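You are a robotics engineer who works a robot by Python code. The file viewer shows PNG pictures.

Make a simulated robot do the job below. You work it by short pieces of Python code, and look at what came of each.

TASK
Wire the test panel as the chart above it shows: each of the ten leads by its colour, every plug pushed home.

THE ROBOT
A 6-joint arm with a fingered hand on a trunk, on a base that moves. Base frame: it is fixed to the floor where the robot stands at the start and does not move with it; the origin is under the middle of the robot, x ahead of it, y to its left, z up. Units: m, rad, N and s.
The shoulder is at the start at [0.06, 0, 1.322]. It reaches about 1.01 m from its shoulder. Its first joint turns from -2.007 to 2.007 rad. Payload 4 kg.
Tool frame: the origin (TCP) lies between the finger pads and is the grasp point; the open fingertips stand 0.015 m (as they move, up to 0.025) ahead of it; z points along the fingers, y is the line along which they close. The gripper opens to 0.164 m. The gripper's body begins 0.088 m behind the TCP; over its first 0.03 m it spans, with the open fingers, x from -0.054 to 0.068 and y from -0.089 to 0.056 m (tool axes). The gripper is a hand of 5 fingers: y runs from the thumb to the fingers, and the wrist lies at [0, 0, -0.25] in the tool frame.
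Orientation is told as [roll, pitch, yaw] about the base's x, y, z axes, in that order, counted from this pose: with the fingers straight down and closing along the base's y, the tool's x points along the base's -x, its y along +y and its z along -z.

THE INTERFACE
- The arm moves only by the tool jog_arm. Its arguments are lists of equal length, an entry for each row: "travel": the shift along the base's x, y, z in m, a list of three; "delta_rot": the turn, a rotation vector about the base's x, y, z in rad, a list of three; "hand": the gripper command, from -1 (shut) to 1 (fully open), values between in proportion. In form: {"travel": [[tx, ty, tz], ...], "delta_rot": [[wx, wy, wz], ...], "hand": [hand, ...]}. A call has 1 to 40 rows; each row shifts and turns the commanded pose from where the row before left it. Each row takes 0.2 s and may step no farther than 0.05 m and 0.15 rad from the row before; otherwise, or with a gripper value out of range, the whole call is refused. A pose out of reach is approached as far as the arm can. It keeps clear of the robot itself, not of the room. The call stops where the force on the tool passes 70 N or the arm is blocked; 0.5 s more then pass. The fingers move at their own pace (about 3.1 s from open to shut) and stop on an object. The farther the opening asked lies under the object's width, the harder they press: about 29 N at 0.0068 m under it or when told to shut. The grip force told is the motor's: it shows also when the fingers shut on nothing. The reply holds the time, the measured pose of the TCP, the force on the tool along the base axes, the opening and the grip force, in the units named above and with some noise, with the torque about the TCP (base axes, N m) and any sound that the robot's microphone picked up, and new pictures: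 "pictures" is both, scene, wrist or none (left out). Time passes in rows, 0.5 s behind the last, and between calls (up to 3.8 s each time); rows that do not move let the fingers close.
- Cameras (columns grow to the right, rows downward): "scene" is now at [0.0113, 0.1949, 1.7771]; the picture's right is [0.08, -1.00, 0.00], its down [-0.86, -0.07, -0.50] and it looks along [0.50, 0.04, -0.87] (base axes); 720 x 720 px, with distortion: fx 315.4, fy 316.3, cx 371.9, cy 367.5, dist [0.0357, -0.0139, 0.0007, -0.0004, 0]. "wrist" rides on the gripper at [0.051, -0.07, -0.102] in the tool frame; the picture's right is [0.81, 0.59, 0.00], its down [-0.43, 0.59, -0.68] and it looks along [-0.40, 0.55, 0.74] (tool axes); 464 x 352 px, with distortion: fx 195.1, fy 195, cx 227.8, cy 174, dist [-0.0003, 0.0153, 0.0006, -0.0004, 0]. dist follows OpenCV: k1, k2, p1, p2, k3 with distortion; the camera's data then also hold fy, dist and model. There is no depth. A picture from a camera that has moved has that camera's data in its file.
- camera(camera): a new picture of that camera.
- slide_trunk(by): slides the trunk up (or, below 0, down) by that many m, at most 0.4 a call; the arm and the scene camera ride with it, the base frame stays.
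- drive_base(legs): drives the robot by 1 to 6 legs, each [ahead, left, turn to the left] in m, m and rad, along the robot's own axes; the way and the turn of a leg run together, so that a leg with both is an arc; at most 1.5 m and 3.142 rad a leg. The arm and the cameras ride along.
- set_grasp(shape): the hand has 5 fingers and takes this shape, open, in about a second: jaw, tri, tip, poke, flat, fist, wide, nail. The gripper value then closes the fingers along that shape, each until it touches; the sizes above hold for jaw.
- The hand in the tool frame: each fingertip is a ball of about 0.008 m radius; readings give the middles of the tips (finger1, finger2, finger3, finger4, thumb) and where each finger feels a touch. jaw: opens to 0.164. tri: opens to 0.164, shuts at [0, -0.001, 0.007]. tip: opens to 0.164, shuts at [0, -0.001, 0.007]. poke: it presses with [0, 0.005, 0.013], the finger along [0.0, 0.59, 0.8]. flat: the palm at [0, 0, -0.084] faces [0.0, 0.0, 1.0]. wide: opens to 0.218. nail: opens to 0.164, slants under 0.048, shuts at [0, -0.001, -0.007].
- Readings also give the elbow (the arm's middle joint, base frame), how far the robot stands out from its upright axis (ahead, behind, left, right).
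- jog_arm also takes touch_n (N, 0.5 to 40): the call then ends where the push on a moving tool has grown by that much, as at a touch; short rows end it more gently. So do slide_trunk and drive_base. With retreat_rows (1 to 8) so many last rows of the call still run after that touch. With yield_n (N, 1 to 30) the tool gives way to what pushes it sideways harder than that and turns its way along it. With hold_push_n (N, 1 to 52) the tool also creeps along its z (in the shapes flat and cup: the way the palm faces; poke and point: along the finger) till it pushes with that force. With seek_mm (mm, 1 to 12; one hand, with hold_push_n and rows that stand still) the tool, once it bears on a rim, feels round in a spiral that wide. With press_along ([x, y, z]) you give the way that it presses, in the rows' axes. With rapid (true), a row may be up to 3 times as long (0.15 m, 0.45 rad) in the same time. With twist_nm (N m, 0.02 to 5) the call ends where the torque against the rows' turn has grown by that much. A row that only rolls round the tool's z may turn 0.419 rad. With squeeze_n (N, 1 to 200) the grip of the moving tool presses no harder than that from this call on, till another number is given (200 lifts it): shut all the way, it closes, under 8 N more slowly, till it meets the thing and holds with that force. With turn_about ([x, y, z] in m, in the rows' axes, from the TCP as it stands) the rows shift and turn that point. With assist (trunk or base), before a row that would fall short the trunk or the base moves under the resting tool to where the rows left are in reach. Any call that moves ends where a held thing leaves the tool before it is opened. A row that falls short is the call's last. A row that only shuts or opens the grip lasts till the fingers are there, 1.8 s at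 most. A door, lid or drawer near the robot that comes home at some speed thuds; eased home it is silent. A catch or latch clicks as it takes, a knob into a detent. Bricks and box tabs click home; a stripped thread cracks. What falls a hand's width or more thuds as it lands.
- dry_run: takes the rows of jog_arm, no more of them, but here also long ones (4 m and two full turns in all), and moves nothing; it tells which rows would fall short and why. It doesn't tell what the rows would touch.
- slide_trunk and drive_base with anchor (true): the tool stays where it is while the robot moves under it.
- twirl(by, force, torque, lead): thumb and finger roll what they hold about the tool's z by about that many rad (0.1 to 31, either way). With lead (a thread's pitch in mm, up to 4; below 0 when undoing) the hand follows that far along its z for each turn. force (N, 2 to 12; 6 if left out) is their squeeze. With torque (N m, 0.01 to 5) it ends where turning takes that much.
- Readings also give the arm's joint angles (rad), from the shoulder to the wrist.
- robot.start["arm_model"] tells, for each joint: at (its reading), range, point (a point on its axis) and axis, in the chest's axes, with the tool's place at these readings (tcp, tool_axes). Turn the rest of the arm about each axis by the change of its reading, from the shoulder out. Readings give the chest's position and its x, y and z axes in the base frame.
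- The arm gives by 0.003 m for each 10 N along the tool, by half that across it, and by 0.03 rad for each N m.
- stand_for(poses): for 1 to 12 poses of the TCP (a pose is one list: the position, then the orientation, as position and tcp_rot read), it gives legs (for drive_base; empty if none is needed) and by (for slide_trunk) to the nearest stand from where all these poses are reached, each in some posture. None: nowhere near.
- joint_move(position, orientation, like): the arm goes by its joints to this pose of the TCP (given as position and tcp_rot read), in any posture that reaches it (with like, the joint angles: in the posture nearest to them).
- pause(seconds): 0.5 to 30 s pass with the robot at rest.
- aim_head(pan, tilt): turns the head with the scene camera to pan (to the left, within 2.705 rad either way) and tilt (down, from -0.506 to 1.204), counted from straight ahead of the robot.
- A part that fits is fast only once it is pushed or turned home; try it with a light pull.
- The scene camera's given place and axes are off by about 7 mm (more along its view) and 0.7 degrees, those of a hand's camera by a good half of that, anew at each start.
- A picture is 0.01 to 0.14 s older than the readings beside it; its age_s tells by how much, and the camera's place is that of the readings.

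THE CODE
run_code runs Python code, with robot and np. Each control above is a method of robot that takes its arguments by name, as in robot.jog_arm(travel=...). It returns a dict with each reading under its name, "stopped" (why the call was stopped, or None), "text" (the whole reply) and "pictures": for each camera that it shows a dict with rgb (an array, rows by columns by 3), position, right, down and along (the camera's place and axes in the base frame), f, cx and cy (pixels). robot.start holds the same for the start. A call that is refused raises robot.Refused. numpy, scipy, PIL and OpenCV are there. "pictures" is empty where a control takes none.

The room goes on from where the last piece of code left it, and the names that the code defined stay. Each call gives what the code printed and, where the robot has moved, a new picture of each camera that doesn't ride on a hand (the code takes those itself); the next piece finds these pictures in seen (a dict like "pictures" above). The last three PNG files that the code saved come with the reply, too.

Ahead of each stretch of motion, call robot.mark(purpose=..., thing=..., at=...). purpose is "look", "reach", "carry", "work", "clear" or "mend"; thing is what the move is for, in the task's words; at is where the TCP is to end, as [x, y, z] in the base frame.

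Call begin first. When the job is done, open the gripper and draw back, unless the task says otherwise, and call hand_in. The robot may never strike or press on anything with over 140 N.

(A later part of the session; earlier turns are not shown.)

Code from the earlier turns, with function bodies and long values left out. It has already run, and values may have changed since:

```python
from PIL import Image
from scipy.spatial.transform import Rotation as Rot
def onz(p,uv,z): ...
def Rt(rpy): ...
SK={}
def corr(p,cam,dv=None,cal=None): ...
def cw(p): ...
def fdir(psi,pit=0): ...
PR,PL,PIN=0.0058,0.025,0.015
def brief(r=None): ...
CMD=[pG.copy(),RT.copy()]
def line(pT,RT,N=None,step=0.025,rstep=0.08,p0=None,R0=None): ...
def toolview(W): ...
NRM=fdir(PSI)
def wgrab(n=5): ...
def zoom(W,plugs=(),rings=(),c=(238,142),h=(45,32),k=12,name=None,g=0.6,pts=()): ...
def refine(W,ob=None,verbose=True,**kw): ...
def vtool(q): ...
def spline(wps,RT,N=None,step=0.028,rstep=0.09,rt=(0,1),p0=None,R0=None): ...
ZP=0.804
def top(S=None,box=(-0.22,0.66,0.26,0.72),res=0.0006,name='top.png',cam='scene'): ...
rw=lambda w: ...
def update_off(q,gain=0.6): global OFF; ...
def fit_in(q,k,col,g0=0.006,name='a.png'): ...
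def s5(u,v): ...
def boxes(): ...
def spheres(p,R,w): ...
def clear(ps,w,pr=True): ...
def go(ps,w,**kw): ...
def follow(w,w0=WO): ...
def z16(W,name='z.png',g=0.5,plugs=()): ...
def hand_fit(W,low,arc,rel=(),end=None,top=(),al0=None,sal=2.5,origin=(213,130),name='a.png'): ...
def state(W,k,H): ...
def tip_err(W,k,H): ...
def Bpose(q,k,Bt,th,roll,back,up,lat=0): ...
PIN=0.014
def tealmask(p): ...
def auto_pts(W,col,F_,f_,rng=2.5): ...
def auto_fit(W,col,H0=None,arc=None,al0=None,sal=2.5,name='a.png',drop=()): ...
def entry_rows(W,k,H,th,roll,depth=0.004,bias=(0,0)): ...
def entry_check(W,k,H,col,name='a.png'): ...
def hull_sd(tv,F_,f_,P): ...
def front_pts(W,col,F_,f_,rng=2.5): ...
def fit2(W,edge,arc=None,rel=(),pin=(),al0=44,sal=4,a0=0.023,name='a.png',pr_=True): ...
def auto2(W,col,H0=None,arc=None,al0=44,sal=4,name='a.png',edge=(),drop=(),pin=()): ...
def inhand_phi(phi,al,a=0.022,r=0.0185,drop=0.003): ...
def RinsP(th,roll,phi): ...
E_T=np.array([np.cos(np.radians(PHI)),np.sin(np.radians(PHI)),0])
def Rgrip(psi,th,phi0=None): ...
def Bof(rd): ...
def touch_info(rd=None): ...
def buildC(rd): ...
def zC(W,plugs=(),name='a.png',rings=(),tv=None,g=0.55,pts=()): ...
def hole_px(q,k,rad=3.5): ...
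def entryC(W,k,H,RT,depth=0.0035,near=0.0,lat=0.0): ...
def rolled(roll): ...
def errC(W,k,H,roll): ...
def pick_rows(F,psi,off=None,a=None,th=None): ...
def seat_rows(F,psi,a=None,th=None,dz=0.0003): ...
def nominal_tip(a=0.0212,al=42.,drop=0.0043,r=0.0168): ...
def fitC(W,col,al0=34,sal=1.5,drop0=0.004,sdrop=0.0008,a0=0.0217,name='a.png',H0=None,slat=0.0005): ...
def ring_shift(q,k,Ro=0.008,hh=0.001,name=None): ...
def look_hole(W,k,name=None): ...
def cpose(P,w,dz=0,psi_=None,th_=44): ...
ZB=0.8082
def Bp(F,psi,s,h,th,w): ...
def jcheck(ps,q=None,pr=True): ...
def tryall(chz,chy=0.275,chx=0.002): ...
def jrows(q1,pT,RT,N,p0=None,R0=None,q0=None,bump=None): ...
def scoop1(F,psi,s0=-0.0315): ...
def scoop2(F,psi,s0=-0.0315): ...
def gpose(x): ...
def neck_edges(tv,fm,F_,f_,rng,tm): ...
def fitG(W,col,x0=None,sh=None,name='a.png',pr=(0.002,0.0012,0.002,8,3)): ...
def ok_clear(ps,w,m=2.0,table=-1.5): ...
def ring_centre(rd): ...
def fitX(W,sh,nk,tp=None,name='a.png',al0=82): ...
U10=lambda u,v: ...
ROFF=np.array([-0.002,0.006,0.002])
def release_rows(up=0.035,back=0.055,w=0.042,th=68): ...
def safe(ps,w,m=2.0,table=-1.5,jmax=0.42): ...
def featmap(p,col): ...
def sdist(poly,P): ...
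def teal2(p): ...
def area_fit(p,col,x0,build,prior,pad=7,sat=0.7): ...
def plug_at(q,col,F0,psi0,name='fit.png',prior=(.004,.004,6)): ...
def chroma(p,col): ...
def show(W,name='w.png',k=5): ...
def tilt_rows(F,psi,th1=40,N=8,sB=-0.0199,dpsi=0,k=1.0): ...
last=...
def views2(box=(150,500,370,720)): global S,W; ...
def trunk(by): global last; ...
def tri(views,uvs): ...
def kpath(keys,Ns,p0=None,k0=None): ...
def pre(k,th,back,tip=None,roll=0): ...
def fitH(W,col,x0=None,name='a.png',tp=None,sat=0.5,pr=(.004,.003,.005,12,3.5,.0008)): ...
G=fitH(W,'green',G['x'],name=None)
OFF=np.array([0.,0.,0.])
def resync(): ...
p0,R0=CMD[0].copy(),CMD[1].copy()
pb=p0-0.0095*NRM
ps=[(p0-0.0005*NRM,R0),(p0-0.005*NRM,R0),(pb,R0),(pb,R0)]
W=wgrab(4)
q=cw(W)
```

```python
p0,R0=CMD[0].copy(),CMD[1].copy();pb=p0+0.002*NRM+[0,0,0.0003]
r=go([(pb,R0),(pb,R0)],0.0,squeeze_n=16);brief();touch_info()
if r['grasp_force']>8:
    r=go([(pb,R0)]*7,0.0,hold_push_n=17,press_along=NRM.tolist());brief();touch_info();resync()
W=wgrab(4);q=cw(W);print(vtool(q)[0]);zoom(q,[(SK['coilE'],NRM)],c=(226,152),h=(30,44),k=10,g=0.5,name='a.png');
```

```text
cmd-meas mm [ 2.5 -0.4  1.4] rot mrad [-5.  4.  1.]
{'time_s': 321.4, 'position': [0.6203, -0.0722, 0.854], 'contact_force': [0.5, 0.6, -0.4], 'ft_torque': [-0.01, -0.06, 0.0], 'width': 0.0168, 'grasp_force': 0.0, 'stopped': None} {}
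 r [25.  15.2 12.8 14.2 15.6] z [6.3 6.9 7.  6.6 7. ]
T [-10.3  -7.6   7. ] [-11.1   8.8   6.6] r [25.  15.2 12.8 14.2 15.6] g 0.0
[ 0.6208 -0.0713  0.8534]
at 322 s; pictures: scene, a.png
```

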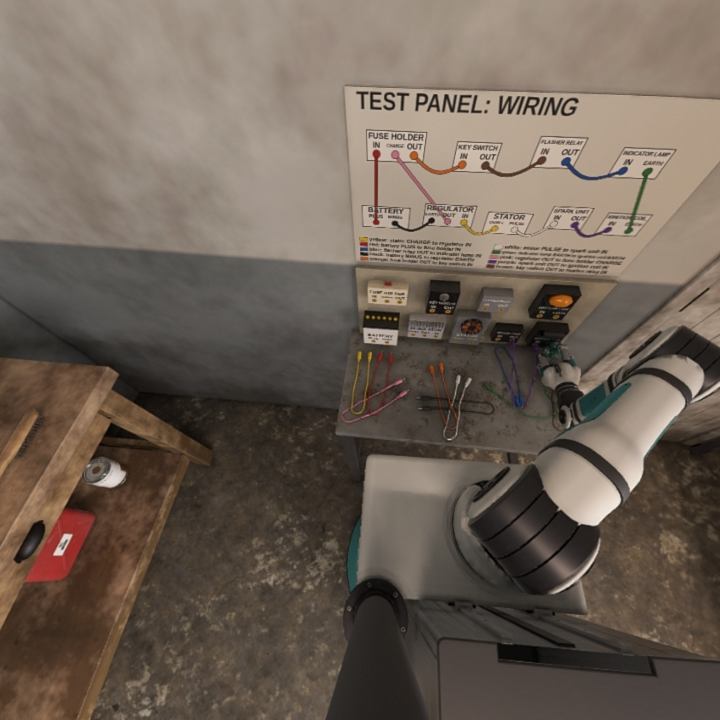

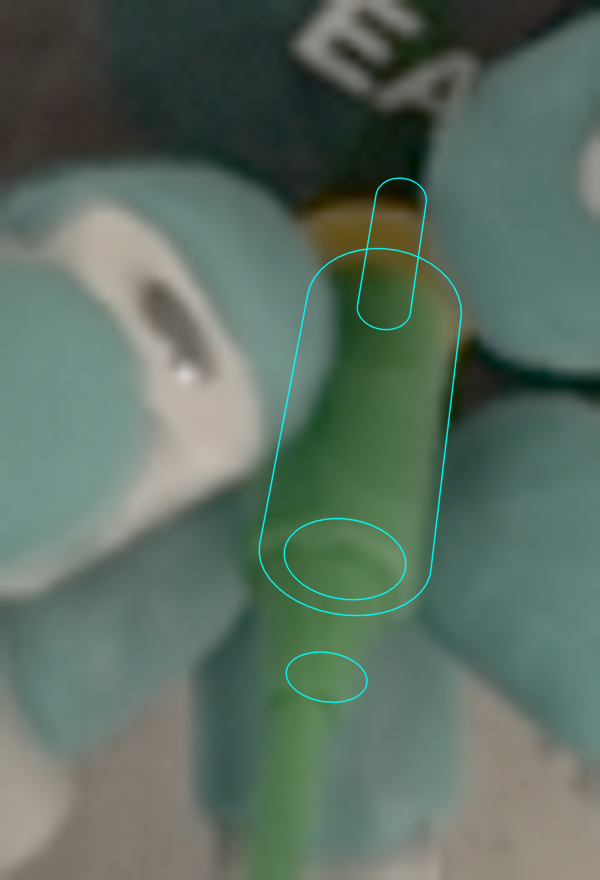

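```python
r=go([(CMD[0].copy(),CMD[1].copy())]*3,0.0,squeeze_n=16);brief();touch_info()
W=wgrab(6);q=cw(W);print(vtool(q)[0]);zoom(q,[(SK['coilE'],NRM)],rings=[SK['coilE']],c=(226,152),h=(30,44),k=10,g=0.5,name='a.png');
```

```text
cmd-meas mm [ 1.5 -0.7  2.2] rot mrad [-5.  4.  1.]
{'time_s': 322.6, 'position': [0.6213, -0.0719, 0.8532], 'contact_force': [4.3, 0.6, 0.4], 'ft_torque': [-0.03, 0.01, 0.02], 'width': 0.009, 'grasp_force': 16.0, 'stopped': None} {'mean force': [1.27, 0.14, 0.05], 'touch': [[0.01, -0.002, 0.0041], [0.005, 0.0039, 0.0069], [-0.0007, 0.0012, 0.006], [-0.0021, -0.0035, 0.0064], [0.0008, -0.0071, 0.0057]]}
 r [15.8 10.4  5.9  7.4 12.1] z [2.7 6.8 6.8 7.  6. ]
T [-4.7 -3.6  6.8] [-4.5  5.9  7. ] r [15.8 10.4  5.9  7.4 12.1] g 16.0 | o1 [-5.7 -1.9  1.4] | o2 [-0.6  4.3  0.1] | o3 [ 3.6  2.7 -0.8] | o4 [ 3.6 -1.9 -0.6] | o5 [-0.2 -5.2 -0.3]
[ 0.6236 -0.0718  0.8528]
at 323 s; pictures: scene, a.png
```

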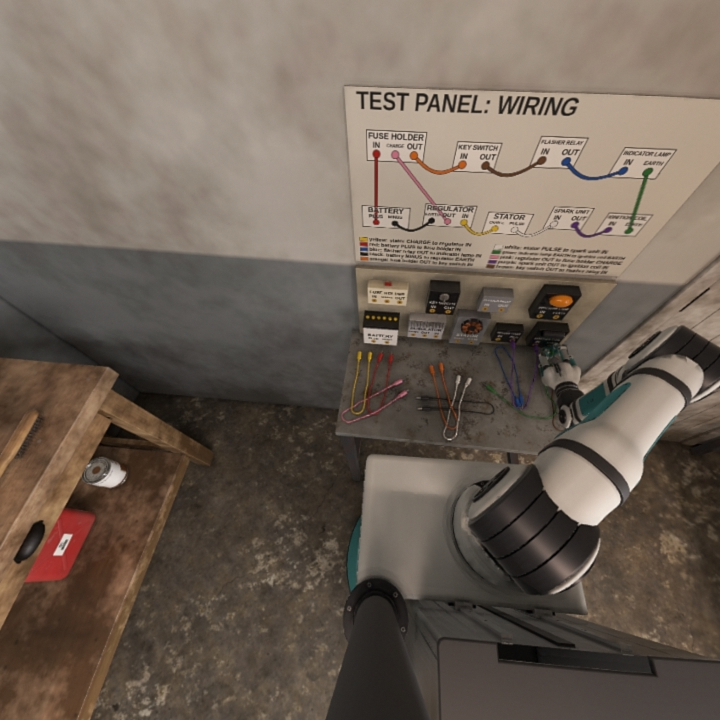

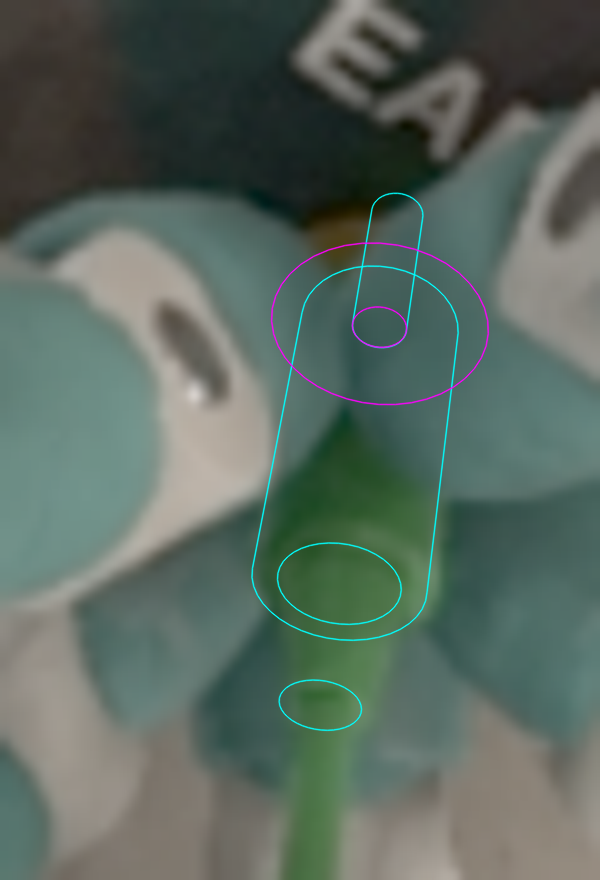

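```python
r=go([(CMD[0].copy(),CMD[1].copy())]*7,0.0,hold_push_n=17,press_along=NRM.tolist());brief();touch_info();resync()
W=wgrab(4);q=cw(W);print(vtool(q)[0]);zoom(q,[(SK['coilE'],NRM)],c=(226,152),h=(30,44),k=10,g=0.5,name='a.png');
```

```text
cmd-meas mm [0. 0. 0.] rot mrad [-8.  3. -1.]
{'time_s': 324.4, 'position': [0.6249, -0.0715, 0.8538], 'contact_force': [-16.6, 1.9, 0.7], 'ft_torque': [0.01, -0.07, 0.04], 'width': 0.0097, 'grasp_force': 16.0, 'stopped': None} {'mean force': [-11.91, 1.7, 0.09], 'touch': [[0.0101, -0.0031, 0.003], [0.0052, 0.0034, 0.0058], [-0.0012, 0.001, 0.0059], [-0.0023, -0.002, 0.007], [0.0011, -0.008, 0.0062]], 'heard': 'snap'}
 r [15.9 10.9  6.8  6.7 12.1] z [2.1 6.4 6.5 5.6 6. ]
T [-5.4 -4.1  6.5] [-4.3  5.2  5.6] r [15.9 10.9  6.8  6.7 12.1] g 16.0 | o1 [-5.3  0.9  0.9] | o2 [ 0.4  5.5 -0.6] | o3 [ 4.   3.5 -0.6] | o4 [ 2.7 -2.6  1.4] | o5 [ 0.3 -4.4  0.2]
[ 0.6267 -0.0718  0.853 ]
at 324 s; pictures: scene, a.png
```

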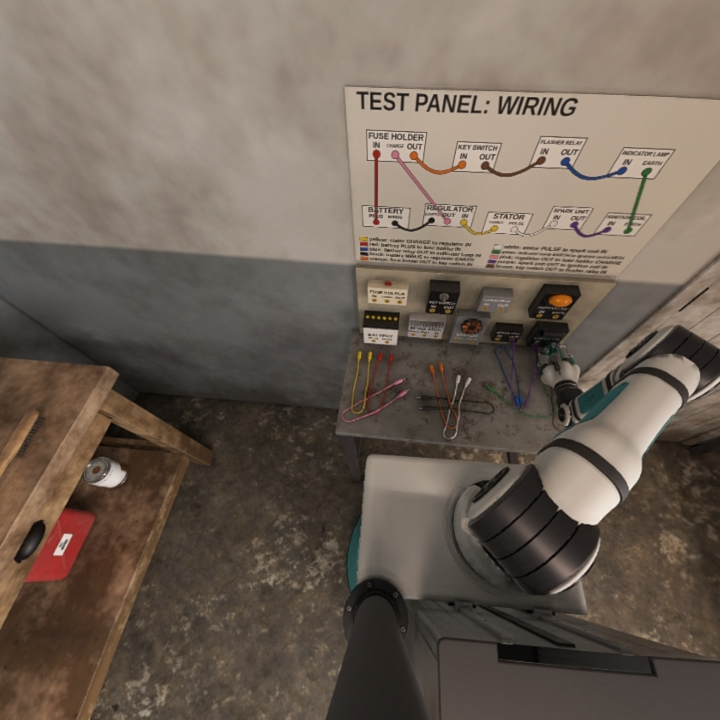

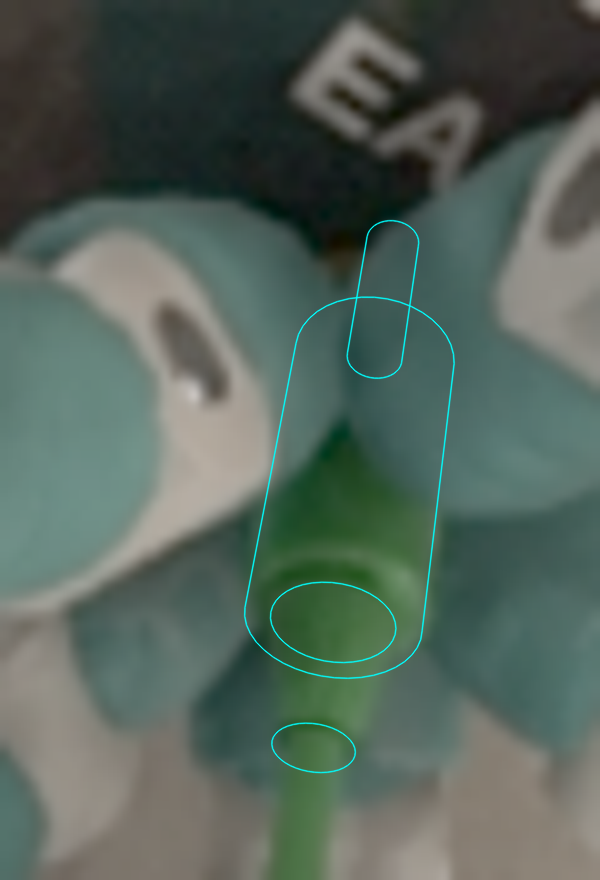

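```python
S,_=top(box=(-0.16,0.38,0.29,0.68),res=0.0005)
qS=corr(S,'scene');print(onz(qS,np.array([486.,383]),ZP),onz(qS,np.array([490.,391]),ZP))
```

```text
[0.5179 0.1303 0.804 ] [0.4894 0.1208 0.804 ]
at 324 s; pictures: top.png
```

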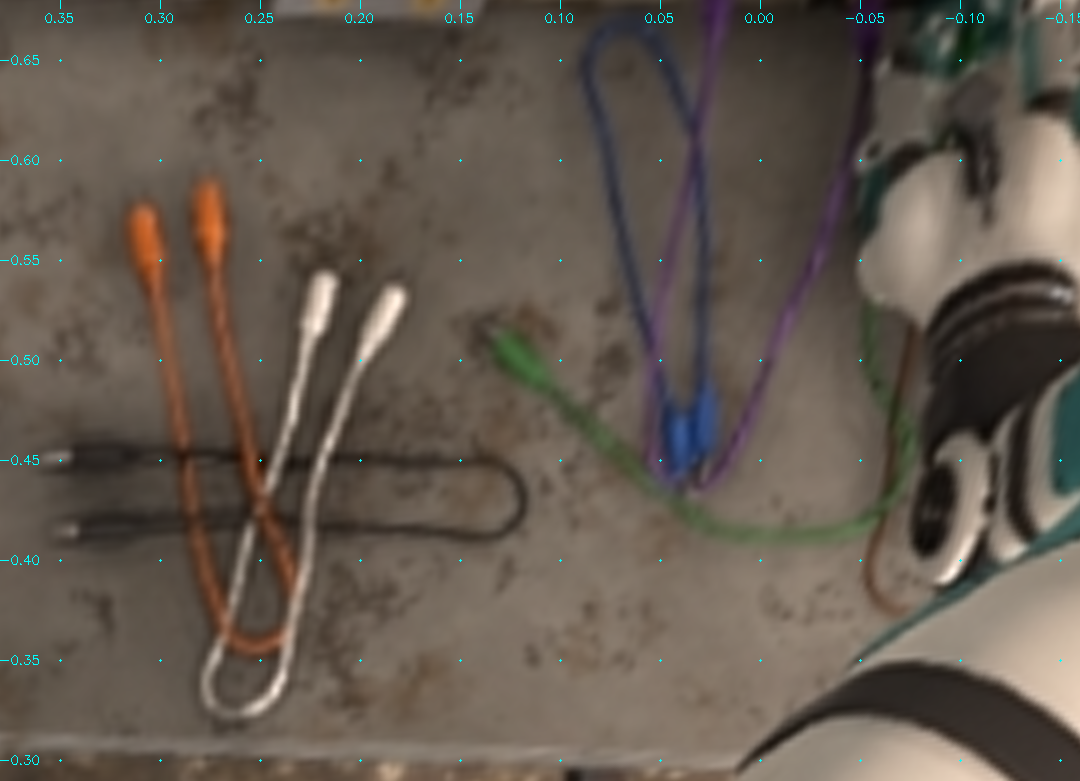

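```python
F,psi=plug_at(qS,'green',np.array([0.512,0.131]),45,name=None)
def release_rows(back=0.05,up=0.02,w=0.034):
    p0,R0=CMD[0].copy(),CMD[1].copy()
    return [(p0-0.003*NRM,R0),(p0-0.006*NRM,R0),(p0-0.016*NRM,R0),(p0-0.032*NRM+[0,0,0.002],R0)]
def thpsi(R):
    z=R[:,2];e=R@E_T;th=np.degrees(np.arctan2(e[2],-z[2]));f=e*np.cos(np.radians(th))+z*np.sin(np.radians(th));return np.degrees(np.arctan2(f[1],f[0])),th
ps0=release_rows();ph,Rh=Bp(F,psi,-0.032,0.022,5,0.032);k0=thpsi(CMD[1]);print(k0)
ps=ps0+kpath([(0.555,-0.065,0.885,0,66),(0.515,0.02,0.905,20,36),(*(ph+[0,-0.012,0.025]),psi-4,10),(*ph,psi,5)],[4,6,5,3],p0=ps0[-1][0],k0=k0)
ws=[0.034]*4+[0.040]*6+[0.032]*(len(ps)-10)
print(safe(ps[2:],ws[2:]));jcheck(ps[::2]);
pt,_=tilt_rows(F,psi);J=jcheck(ps+pt,pr=False);print(J[-8:].round(2))
```

```text
plug green [0.5098 0.1297 0.804 ] 45.6 sd [0.0007 0.0007 1.9444] (0.08, np.float64(0.64))
(np.float64(-1.3474349870253), np.float64(77.57199524391758))
clearance mm {'coilIN': (np.float64(13.0), 0), 'barrel': (np.float64(9.9), 0), 'table': (np.float64(5.5), 0)} of 20
rows 20 max joint step 0.24 ik err 0.0000 q end [0.37 0.92 1.93 0.31 0.26 0.42] j5 min 0.26 j6 -1.16 0.42
True
[[ 0.81  1.42  1.54  2.32  1.23 -1.11  0.    0.01]
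 [ 0.83  1.41  1.57  2.3   1.25 -1.13  0.    0.03]
 [ 0.86  1.38  1.64  2.28  1.25 -1.16  0.    0.07]
 [ 0.89  1.25  1.77  2.23  1.15 -1.16  0.    0.14]
 [ 0.9   1.1   1.9   2.14  0.99 -1.13  0.    0.16]
 [ 0.88  0.98  1.98  1.99  0.82 -1.04  0.    0.18]
 [ 0.81  0.88  2.01  1.78  0.64 -0.89  0.    0.21]
 [ 0.7   0.83  2.02  1.48  0.47 -0.65  0.    0.3 ]
 [ 0.56  0.82  2.01  1.06  0.34 -0.29  0.    0.42]
 [ 0.44  0.86  1.98  0.6   0.28  0.14  0.    0.46]
 [ 0.38  0.91  1.94  0.34  0.26  0.39  0.    0.27]]
[[ 0.42  0.98  1.92  0.84  0.25 -0.14  0.    0.56]
 [ 0.45  0.98  1.93  1.08  0.28 -0.41  0.    0.27]
 [ 0.49  0.99  1.94  1.26  0.34 -0.63  0.    0.22]
 [ 0.54  1.01  1.95  1.39  0.42 -0.8   0.    0.16]
 [ 0.58  1.02  1.95  1.46  0.5  -0.9   0.    0.11]
 [ 0.62  1.05  1.94  1.49  0.57 -0.98  0.    0.08]
 [ 0.65  1.07  1.93  1.51  0.64 -1.03  0.    0.07]
 [ 0.68  1.09  1.92  1.51  0.69 -1.06  0.    0.05]]
at 324 s; pictures: none, as the robot has not moved
```

```python
robot.mark(purpose='clear',thing='green plug',at=ps[3][0].tolist())
r=go(ps[:4],ws[:4]);brief()
W=wgrab(3);q=refine(W);fit_in(q,'coilE','green',0.001,name='b.png')
robot.mark(purpose='reach',thing='green plug',at=ph.tolist())
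r=go(ps[4:],ws[4:]);brief()
W=wgrab(5);q=cw(W);update_off(q,1.0);F,psi=plug_at(q,'green',F,psi)
```

```text
cmd-meas mm [-6.3  0.9 -1.7] rot mrad [1. 8. 2.]
{'time_s': 325.6, 'position': [0.6027, -0.0719, 0.8571], 'contact_force': [0.3, -0.9, -0.5], 'ft_torque': [0.0, 0.0, -0.02], 'width': 0.0363, 'grasp_force': 0.1, 'stopped': None} {}
 r [31.6 25.  23.7 24.3 24.6] z [6.2 5.3 6.1 6.7 6. ]
refine [] [0. 0. 0. 0. 0. 0.] max res None
gap,yaw,pitch (array([-0.0013,  1.8967, -1.0748]), array([0.0003, 0.8749, 1.5036]), [32], 0.35)
   cmd-meas mm [-5.3 -0.5  0.3] rot mrad [ -4.   9. -11.]
{'time_s': 330.1, 'position': [0.5056, 0.1205, 0.8385], 'contact_force': [0.4, 0.4, -0.2], 'ft_torque': [0.01, -0.02, 0.02], 'width': 0.0324, 'grasp_force': 0.0, 'stopped': None} {}
 r [24.2 23.8 23.3 24.3 23.8] z [6.4 6.9 6.9 6.7 7. ]
vis-cmd [5.  0.5 0.1] OFF [5.  0.5 0.1]
plug green [0.5083 0.132  0.804 ] 45.9 sd [0.0001 0.0001 0.3487] (0.19, np.float64(0.22))
at 330 s; pictures: scene, b.png, fit.png
```

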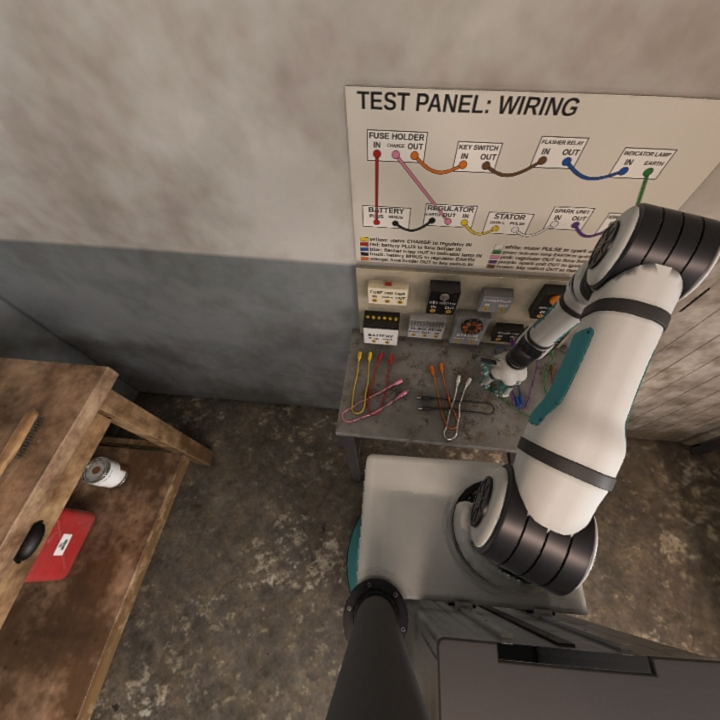

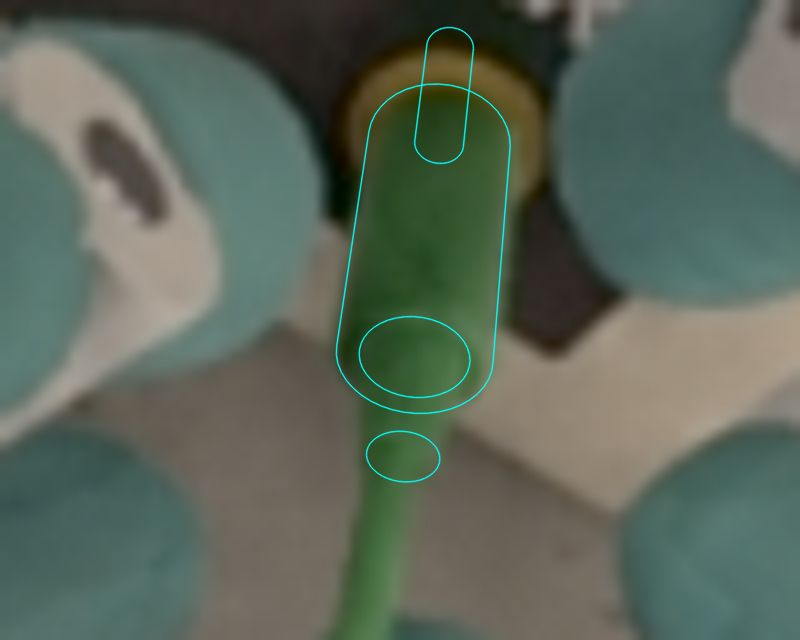

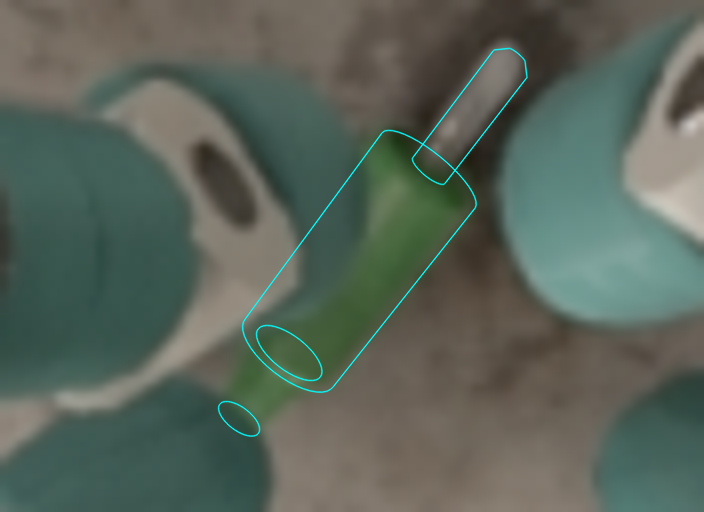

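```python
def absorb():
    global OFF
    CMD[0]=CMD[0]+OFF;OFF=np.zeros(3)
def pick(F,psi,col,dpsi=0,th1=39,N=8,sq=24,k=1.0):
    global W
    ps=scoop1(F,psi);robot.mark(purpose='reach',thing=col+' plug',at=ps[-1][0].tolist())
    r=go(ps,0.032,squeeze_n=4.5);print(r['position'],r['contact_force']);touch_info()
    if r['contact_force'][2]>8 or not (r.get('touch') or [None])[0]:
        W=wgrab(3);show(W);print('STOP 1');return False
    ps,ws=scoop2(F,psi);r=go(ps,ws,squeeze_n=4.5);print(r['position'],r['contact_force'],r['width']);touch_info()
    t=r.get('touch') or [None]*5;T=np.array(r['fingertips']);rr=np.hypot(T[:,0],T[:,1])
    if r['grasp_force']<3 or not(t[0] and t[2] and t[3]) or rr[2:4].max()>0.0205:
        W=wgrab(3);show(W);print('STOP 2');return False
    ps,ws=tilt_rows(F,psi,th1=th1,N=N,dpsi=dpsi,k=k)
    if not safe(ps,0.0205,table=-3,jmax=0.45): print('STOP 3');return False
    r=go(ps,ws,squeeze_n=7);print(r['position'],r['contact_force'],r['width']);touch_info()
    if r['grasp_force']<4:
        W=wgrab(3);show(W);print('STOP 4');return False
    r=go([(CMD[0]+[0,0,0.0003],CMD[1])]*2,0.0,squeeze_n=sq);print(r['position'],r['contact_force'],r['width']);touch_info();W=wgrab(4);show(W)
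    return r['grasp_force']>8
absorb();print(pick(F,psi,'green',N=9))
```

```text
cmd-meas mm [-2.3  1.  -0.5] rot mrad [-4.  9. -6.]
[0.5014, 0.1215, 0.8178] [-0.5, -0.3, -0.2]
T [-19.1 -13.2   6.9] [-19.6  14.5   6.7] r [23.8 23.8 23.3 24.3 23.8] g 0.0 | o1 [ 0.2 -0.3  8.8]
   cmd-meas mm [-0.4  2.2 -0.4] rot mrad [-2.  6. -4.]
[0.5041, 0.1251, 0.8188] [-1.3, -0.5, 3.0] 0.026
T [-13.7  -9.8   4.5] [-13.8  11.4   4.8] r [15.2 14.7 16.9 18.  16.6] g 4.3 | o1 [-1.4  0.   6.6] | o3 [2.7 4.9 2.6] | o4 [ 2.  -4.9  2.6]
clearance mm {'table': (np.float64(1.3), 8)} of 9
rows 9 max joint step 0.23 ik err 0.0000 q end [ 0.68  1.08  1.93  1.5   0.68 -1.05] j5 min 0.24 j6 -1.05 -0.12
   cmd-meas mm [-0.6  1.8 -1.4] rot mrad [-0.  9. -0.]
[0.4998, 0.1208, 0.8253] [0.8, 0.2, -0.8] 0.0232
T [-11.4 -10.3   4. ] [-12.   10.5   3.9] r [16.5 10.6 15.4 16.  12.6] g 7.1 | o1 [-2.1 -0.3  8.8] | o3 [3.8 4.8 1.8] | o4 [ 2.5 -4.1  2.9]
   cmd-meas mm [-1.7  2.8 -1.4] rot mrad [-0.  9. -0.]
[0.5009, 0.1198, 0.8256] [0.0, -0.4, -0.2] 0.0192
T [-9.1 -7.9  3.4] [-9.8 10.7  4.1] r [17.4  3.4 12.  14.5  7.7] g 24.3 | o1 [-1.1 -0.5  8.1] | o3 [0.1 3.2 6.5] | o4 [ 1.7 -5.4  5.2]
True
at 341 s; pictures: scene, w.png
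```

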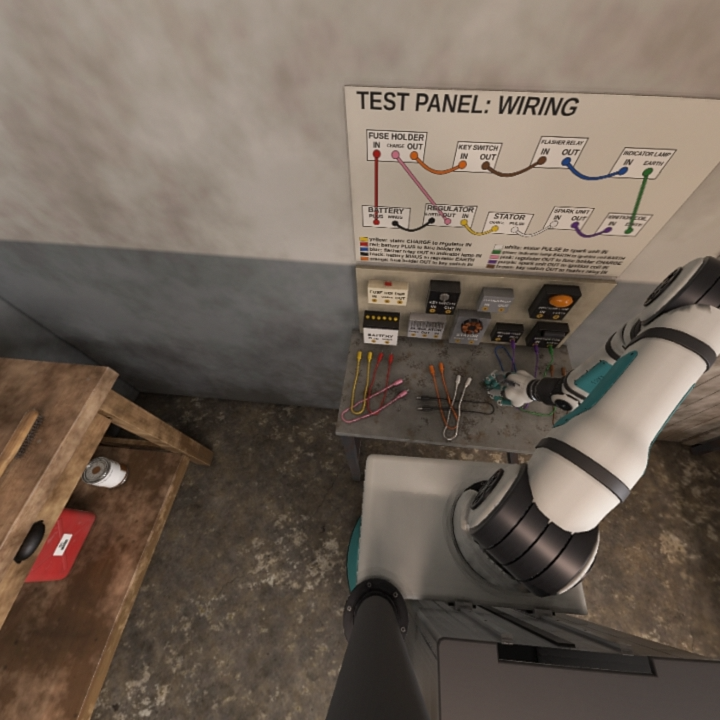

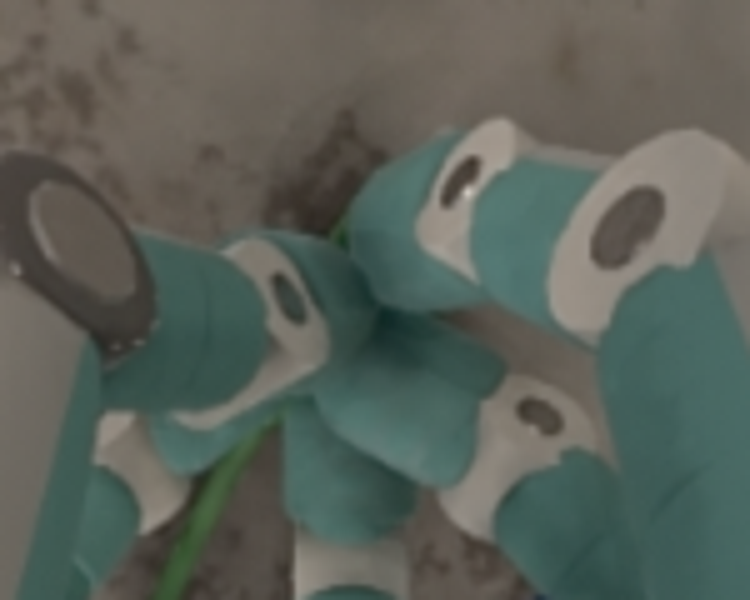

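```python
p0,R0=CMD[0].copy(),CMD[1].copy();ph,Rh=Bp(F,psi,-0.032,0.020,5,0.032)
ps=[(p0,R0),(p0+[0,0,0.002],R0)]+spline([p0+[0,0,0.012],ph],Rh,N=9,p0=p0+[0,0,0.002],R0=R0)
ws=[0.040]*7+[0.032]*4
if safe(ps,ws,table=-5):
    robot.mark(purpose='mend',thing='green plug',at=ph.tolist())
    r=go(ps,ws);brief()
    W=wgrab(5);q=cw(W);update_off(q,1.0);absorb();F,psi=plug_at(q,'green',F,psi)
```

```text
clearance mm {'table': (np.float64(-2.5), 0)} of 11
rows 11 max joint step 0.31 ik err 0.0000 q end [0.37 0.92 1.94 0.32 0.25 0.41] j5 min 0.25 j6 -1.05 0.41
   cmd-meas mm [ 0.1  0.7 -1.3] rot mrad [-4.  6. -5.]
{'time_s': 344.5, 'position': [0.4988, 0.1216, 0.8381], 'contact_force': [-1.4, -0.1, -0.2], 'ft_torque': [0.0, 0.02, -0.02], 'width': 0.0313, 'grasp_force': 0.1, 'stopped': None} {}
 r [23.5 23.4 23.5 24.4 23.5] z [7.2 7.2 7.5 6.7 7.7]
vis-cmd [-0.8 -0.1  0.4] OFF [-0.8 -0.1  0.4]
plug green [0.518  0.1414 0.804 ] 47.6 sd [0.0001 0.0001 0.292 ] (0.08, np.float64(0.67))
at 344 s; pictures: scene, fit.png
```

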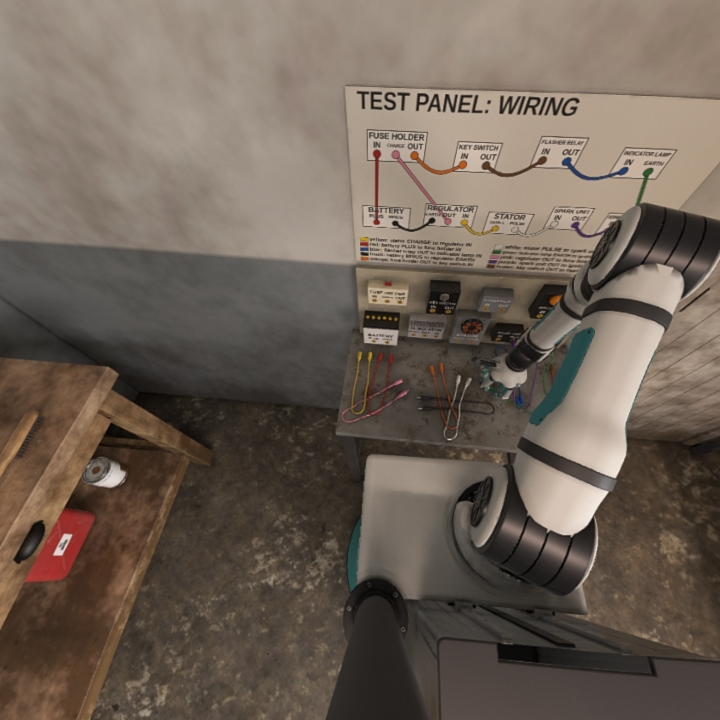

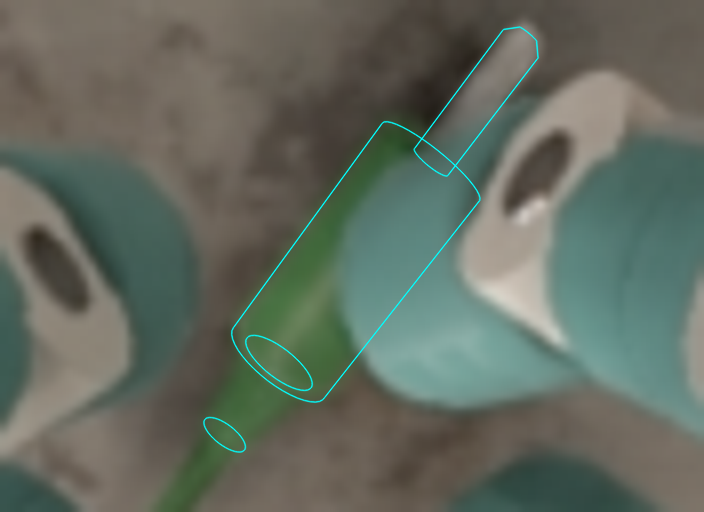

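```python
ZB0=0.8082
def pick(F,psi,col,dpsi=0,th1=39,N=8,sq=20,k=1.0):
    global W,ZB
    ZB=ZB0-0.0003
    ps=scoop1(F,psi);ps+=ps[-1:];robot.mark(purpose='reach',thing=col+' plug',at=ps[-1][0].tolist())
    r=go(ps,0.032,squeeze_n=4.5);fz=r.get('mean force',r['contact_force'])[2];print(r['position'],r['contact_force'],fz);touch_info()
    for it in range(3):
        t=r.get('touch') or [None]*5
        if fz>=2.2 or (fz>1.5 and (t[2] or t[3])): break
        ZB-=0.0009;r=go([scoop1(F,psi)[-1]]*3,0.032);fz=r.get('mean force',r['contact_force'])[2];print(r['position'],r['contact_force'],fz);touch_info()
    if fz>4.5: ZB+=(fz-3.3)*0.0003
    if fz>9 or not (r.get('touch') or [None])[0]:
        W=wgrab(3);show(W);print('STOP 1');return False
    ps,ws=scoop2(F,psi);r=go(ps,ws,squeeze_n=4.5);print(r['position'],r['contact_force'],r['width']);touch_info()
    t=r.get('touch') or [None]*5;T=np.array(r['fingertips']);rr=np.hypot(T[:,0],T[:,1])
    if r['grasp_force']<3 or not(t[0] and t[2] and t[3]) or rr[2:4].max()>0.0205 or rr[0]<0.017 or (t[2][2]-T[2,2]+t[3][2]-T[3,2])/2>0.0018:
        W=wgrab(3);show(W);print('STOP 2');return False
    return pick2(F,psi,dpsi,th1,N,sq,k)
def pick2(F,psi,dpsi=0,th1=39,N=8,sq=20,k=1.0):
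    global W
    ps,ws=tilt_rows(F,psi,th1=th1,N=N,dpsi=dpsi,k=k)
    if not safe(ps,0.0205,table=-4,jmax=0.45): print('STOP 3');return False
    r=go(ps,ws,squeeze_n=7);print(r['position'],r['contact_force'],r['width']);touch_info()
    if r['grasp_force']<4:
        W=wgrab(3);show(W);print('STOP 4');return False
    r=go([(CMD[0]+[0,0,0.0003],CMD[1])]*2,0.0,squeeze_n=sq);print(r['position'],r['contact_force'],r['width']);touch_info();W=wgrab(4);show(W)
    return r['grasp_force']>8
print(pick(F,psi,'green',N=9),ZB)
```

```text
cmd-meas mm [-0.4  0.8 -0.2] rot mrad [-4.  6. -1.]
[0.5095, 0.1309, 0.8172] [1.3, -0.2, 3.0] 1.97
T [-19.1 -13.7   7.5] [-19.6  14.1   7.8] r [23.5 23.4 23.5 24.2 23.5] g 0.0 | o1 [-1.  -1.1  9.6] | o4 [-2.  -4.8  8.3]
   cmd-meas mm [-0.6  2.4 -2.1] rot mrad [-2.  6. -2.]
[0.5141, 0.1342, 0.8202] [-0.7, -0.7, 0.7] 0.0275
T [-14.3 -10.2   4.2] [-13.8  11.3   4.4] r [17.4 15.9 17.6 17.8 16.7] g 4.2 | o1 [-4.  -0.2  7.4] | o3 [4.9 5.1 1.8] | o4 [ 2.3 -5.6  2.4]
STOP 2
False 0.8079000000000001
at 347 s; pictures: scene, w.png
```

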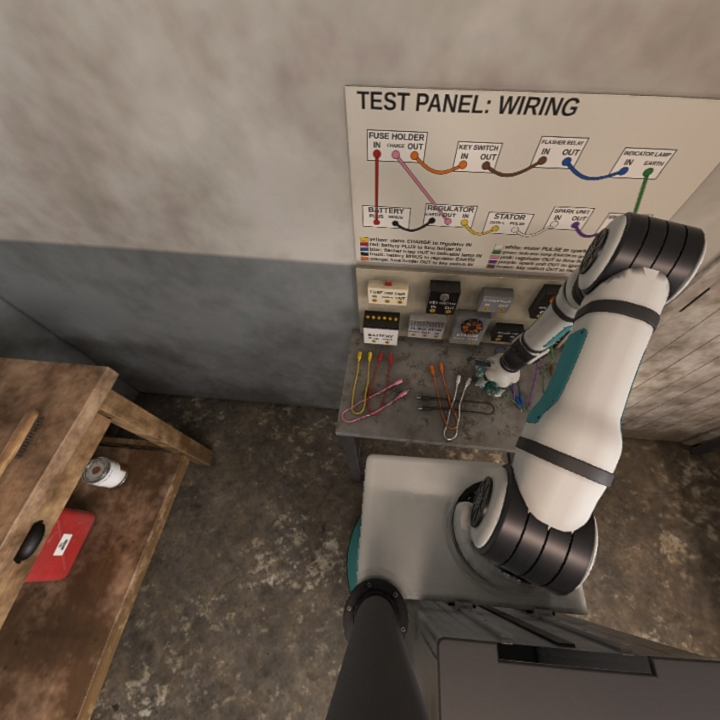

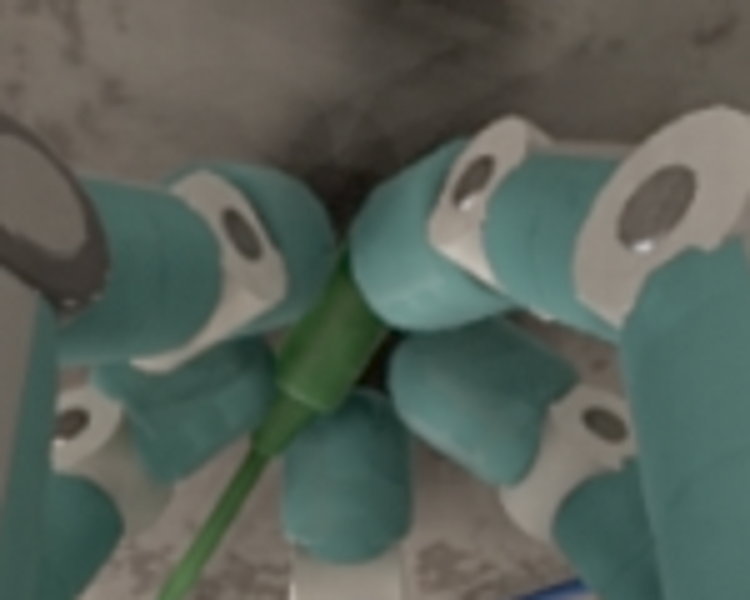

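```python
W=wgrab(8);q=cw(W);print(vtool(q)[0],thpsi(vtool(q)[1]),CMD[0],thpsi(CMD[1]))
tv=toolview(W)
o=area_fit(tv,'green',[-0.010,0,0.006,20,0],gpose,[.003,.002,.003,8,4]);print(o)
F_,f_=gpose(o[0]);P,R=vtool(q);print('front',P+R@F_,'shoulder',P+R@(F_-PL*f_),'pitch',np.degrees(np.arcsin((R@f_)[2])),'tip',P+R@(F_+PIN*f_))
print(np.array([P+R@np.array(t) for t in last['fingertips']]))
zoom(tv,[(F_,f_)],c=(226,160),h=(36,40),k=10,g=0.6,name='a.png');
```

```text
[0.5143 0.1356 0.8173] (np.float64(47.78446564446478), np.float64(8.790323700910356)) [0.5135 0.1366 0.8181] (np.float64(47.62625305493002), np.float64(8.5))
(array([-0.011 ,  0.0006,  0.0052,  2.6987,  8.7098]), array([0.0013, 0.0009, 0.002 , 3.4269, 1.7514]), 0.06, np.float64(0.45))
front [0.5208 0.1493 0.8131] shoulder [0.5071 0.1286 0.8105] pitch 6.001833398401809 tip [0.5285 0.1609 0.8146]
[[0.5261 0.149  0.816 ]
 [0.5293 0.1296 0.8142]
 [0.5128 0.1187 0.811 ]
 [0.4973 0.1336 0.8108]
 [0.5063 0.1505 0.8136]]
at 348 s; pictures: a.png
```

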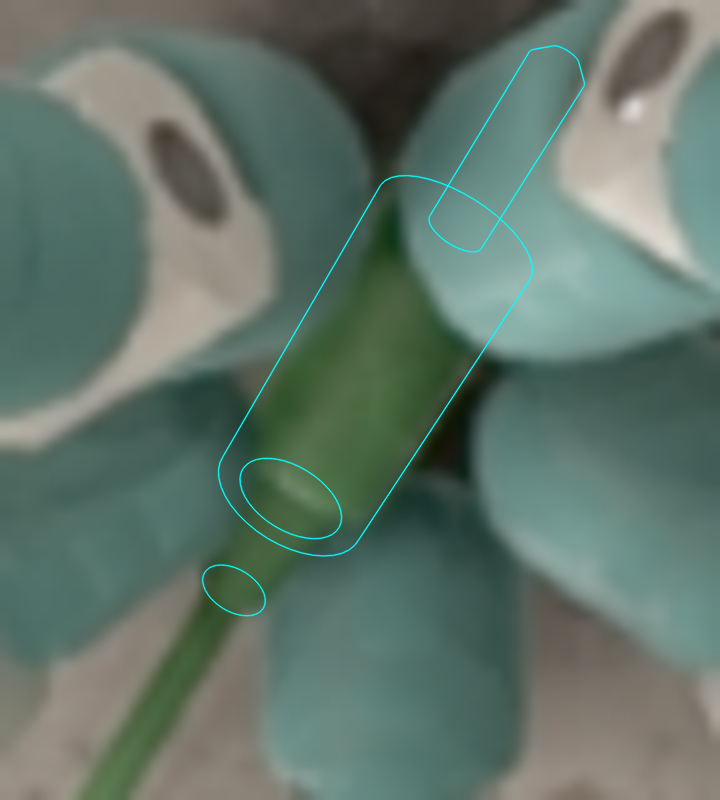

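```python
TH0=4.0
def scoop1(F,psi,s0=-0.0318):
    return [Bp(F,psi,s0,h,th,0.0316) for h,th in((0.012,5),(0.007,4.6),(0.004,4.2),(0.002,TH0),(0.0005,TH0),(0.0005,TH0))]
def scoop2(F,psi,s0=-0.0318):
    sf=s0+1.809*rw(0.032)*np.cos(np.radians(5));ps=[];ws=[]
    for w,th,df,h in((0.0285,4.3,0,0.0005),(0.025,4.9,0.0003,0.0005),(0.0205,6.5,0.001,0.0008),(0.0205,8.5,0.0013,0.0011)):
        ps.append(Bp(F,psi,sf+df-1.809*rw(w)*np.cos(np.radians(th)),h,th,w));ws.append(w)
    return ps,ws
p0,R0=CMD[0].copy(),CMD[1].copy();F=F+0.006*fdir(psi);ph,Rh=Bp(F,psi,-0.032,0.018,5,0.032)
ps=[(p0,R0)]+line(ph,Rh,N=5)
robot.mark(purpose='mend',thing='green plug',at=ph.tolist())
r=go(ps,[0.040]*3+[0.032]*3);brief()
W=wgrab(6);q=cw(W);update_off(q,1.0);absorb();F,psi=plug_at(q,'green',F,psi)
```

```text
cmd-meas mm [-0.6  1.9 -0.2] rot mrad [-8. 12. -3.]
{'time_s': 349.9, 'position': [0.5135, 0.134, 0.8347], 'contact_force': [-0.4, 1.3, 0.3], 'ft_torque': [0.0, 0.03, -0.01], 'width': 0.033, 'grasp_force': 0.1, 'stopped': None} {}
 r [21.5 20.6 20.6 21.1 21.9] z [4.5 5.1 4.8 5.7 5.3]
vis-cmd [ 1.7 -1.2  1.2] OFF [ 1.7 -1.2  1.2]
plug green [0.524  0.1462 0.804 ] 47.4 sd [0.0001 0.0001 0.3606] (0.07, np.float64(0.84))
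at 350 s; pictures: scene, fit.png
```

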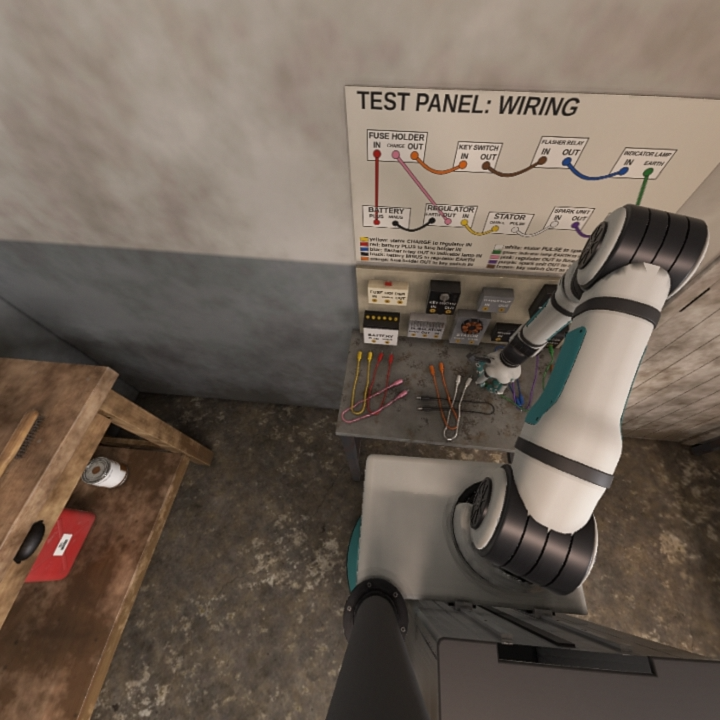

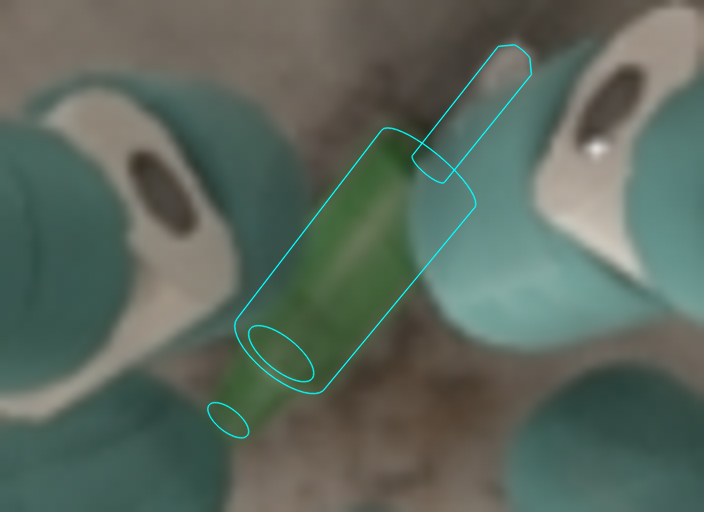

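```python
c=robot.camera(camera='wrist');print([k for k in c]);print(c['text'][:600])
W2=wgrab(3);Image.fromarray(np.hstack([W['rgb'][90:210,160:310],W2['rgb'][90:210,160:310]])).resize((1200,480),Image.BICUBIC).save('w.png')
```

```text
['stopped', 'text', 'taken', 'pictures']
taken
at 350 s; pictures: w.png
```

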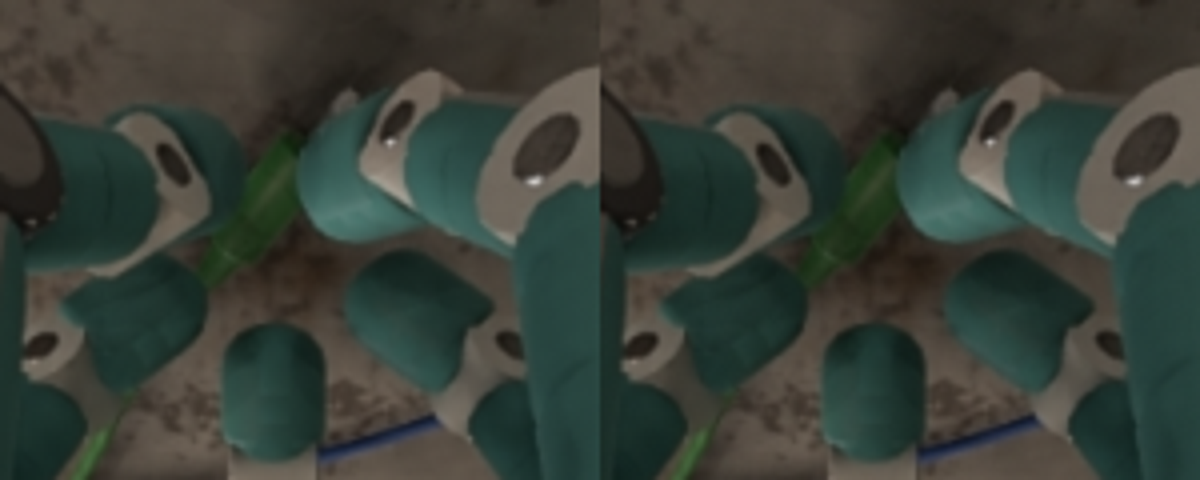

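```python
ZB=ZB0
ps=[Bp(F,psi,-0.0318,h,5,0.0316) for h in(0.0175,0.017,0.0165,0.016,0.0155,0.015)]
r=go(ps,[0.05]*3+[0.032]*3);brief()
T=np.array(r['fingertips'])
if T[:,2].mean()>0.0062 and abs(np.hypot(T[:,0],T[:,1]).mean()-0.0238)<0.0008: print(pick(F,psi,'green',N=9),ZB)
```

```text
cmd-meas mm [ 0.9 -0.   0.6] rot mrad [-9. 11. -7.]
{'time_s': 351.9, 'position': [0.514, 0.1363, 0.8312], 'contact_force': [-0.4, 1.6, 0.2], 'ft_torque': [0.01, 0.0, 0.0], 'width': 0.0313, 'grasp_force': 0.1, 'stopped': None} {}
 r [22.  22.2 22.6 22.1 22.8] z [6.2 6.2 6.2 5.8 6.4]
at 352 s; pictures: scene
```

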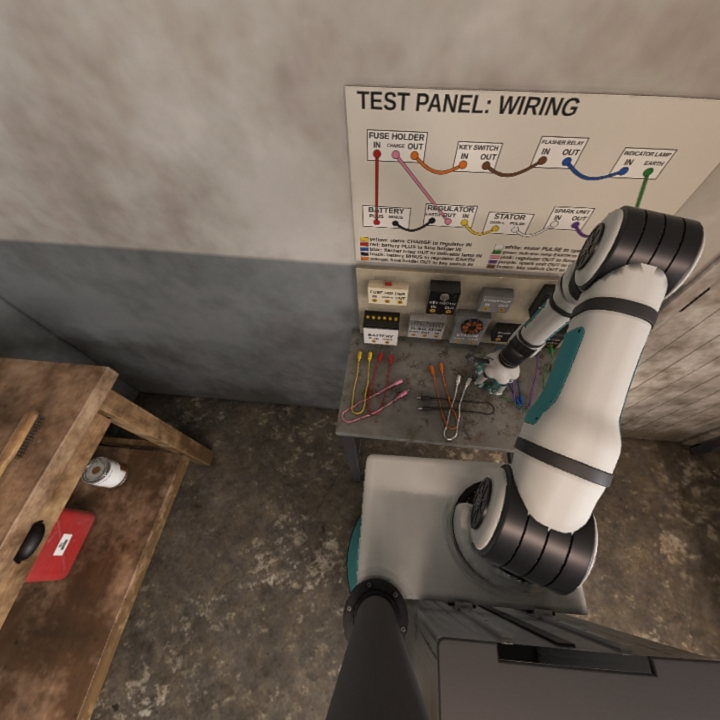

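```python
ps=[Bp(F,psi,-0.0318,h,5,0.0316) for h in(0.0147,0.0144,0.014,0.0136,0.0133,0.013)]
r=go(ps,[0.037]*5+[0.032]);brief()
T=np.array(r['fingertips'])
if T[:,2].mean()>0.0064 and abs(np.hypot(T[:,0],T[:,1]).mean()-0.0238)<0.0008: print(pick(F,psi,'green',N=9),ZB)
```

```text
cmd-meas mm [-1.   0.4  0.7] rot mrad [-8. 12. -6.]
{'time_s': 353.9, 'position': [0.5159, 0.1359, 0.8291], 'contact_force': [0.6, 0.3, 0.6], 'ft_torque': [-0.02, 0.0, 0.0], 'width': 0.0333, 'grasp_force': 0.1, 'stopped': None} {}
 r [21.9 21.7 22.  19.7 22. ] z [4.2 5.  4.3 4.6 5.8]
at 354 s; pictures: scene
```

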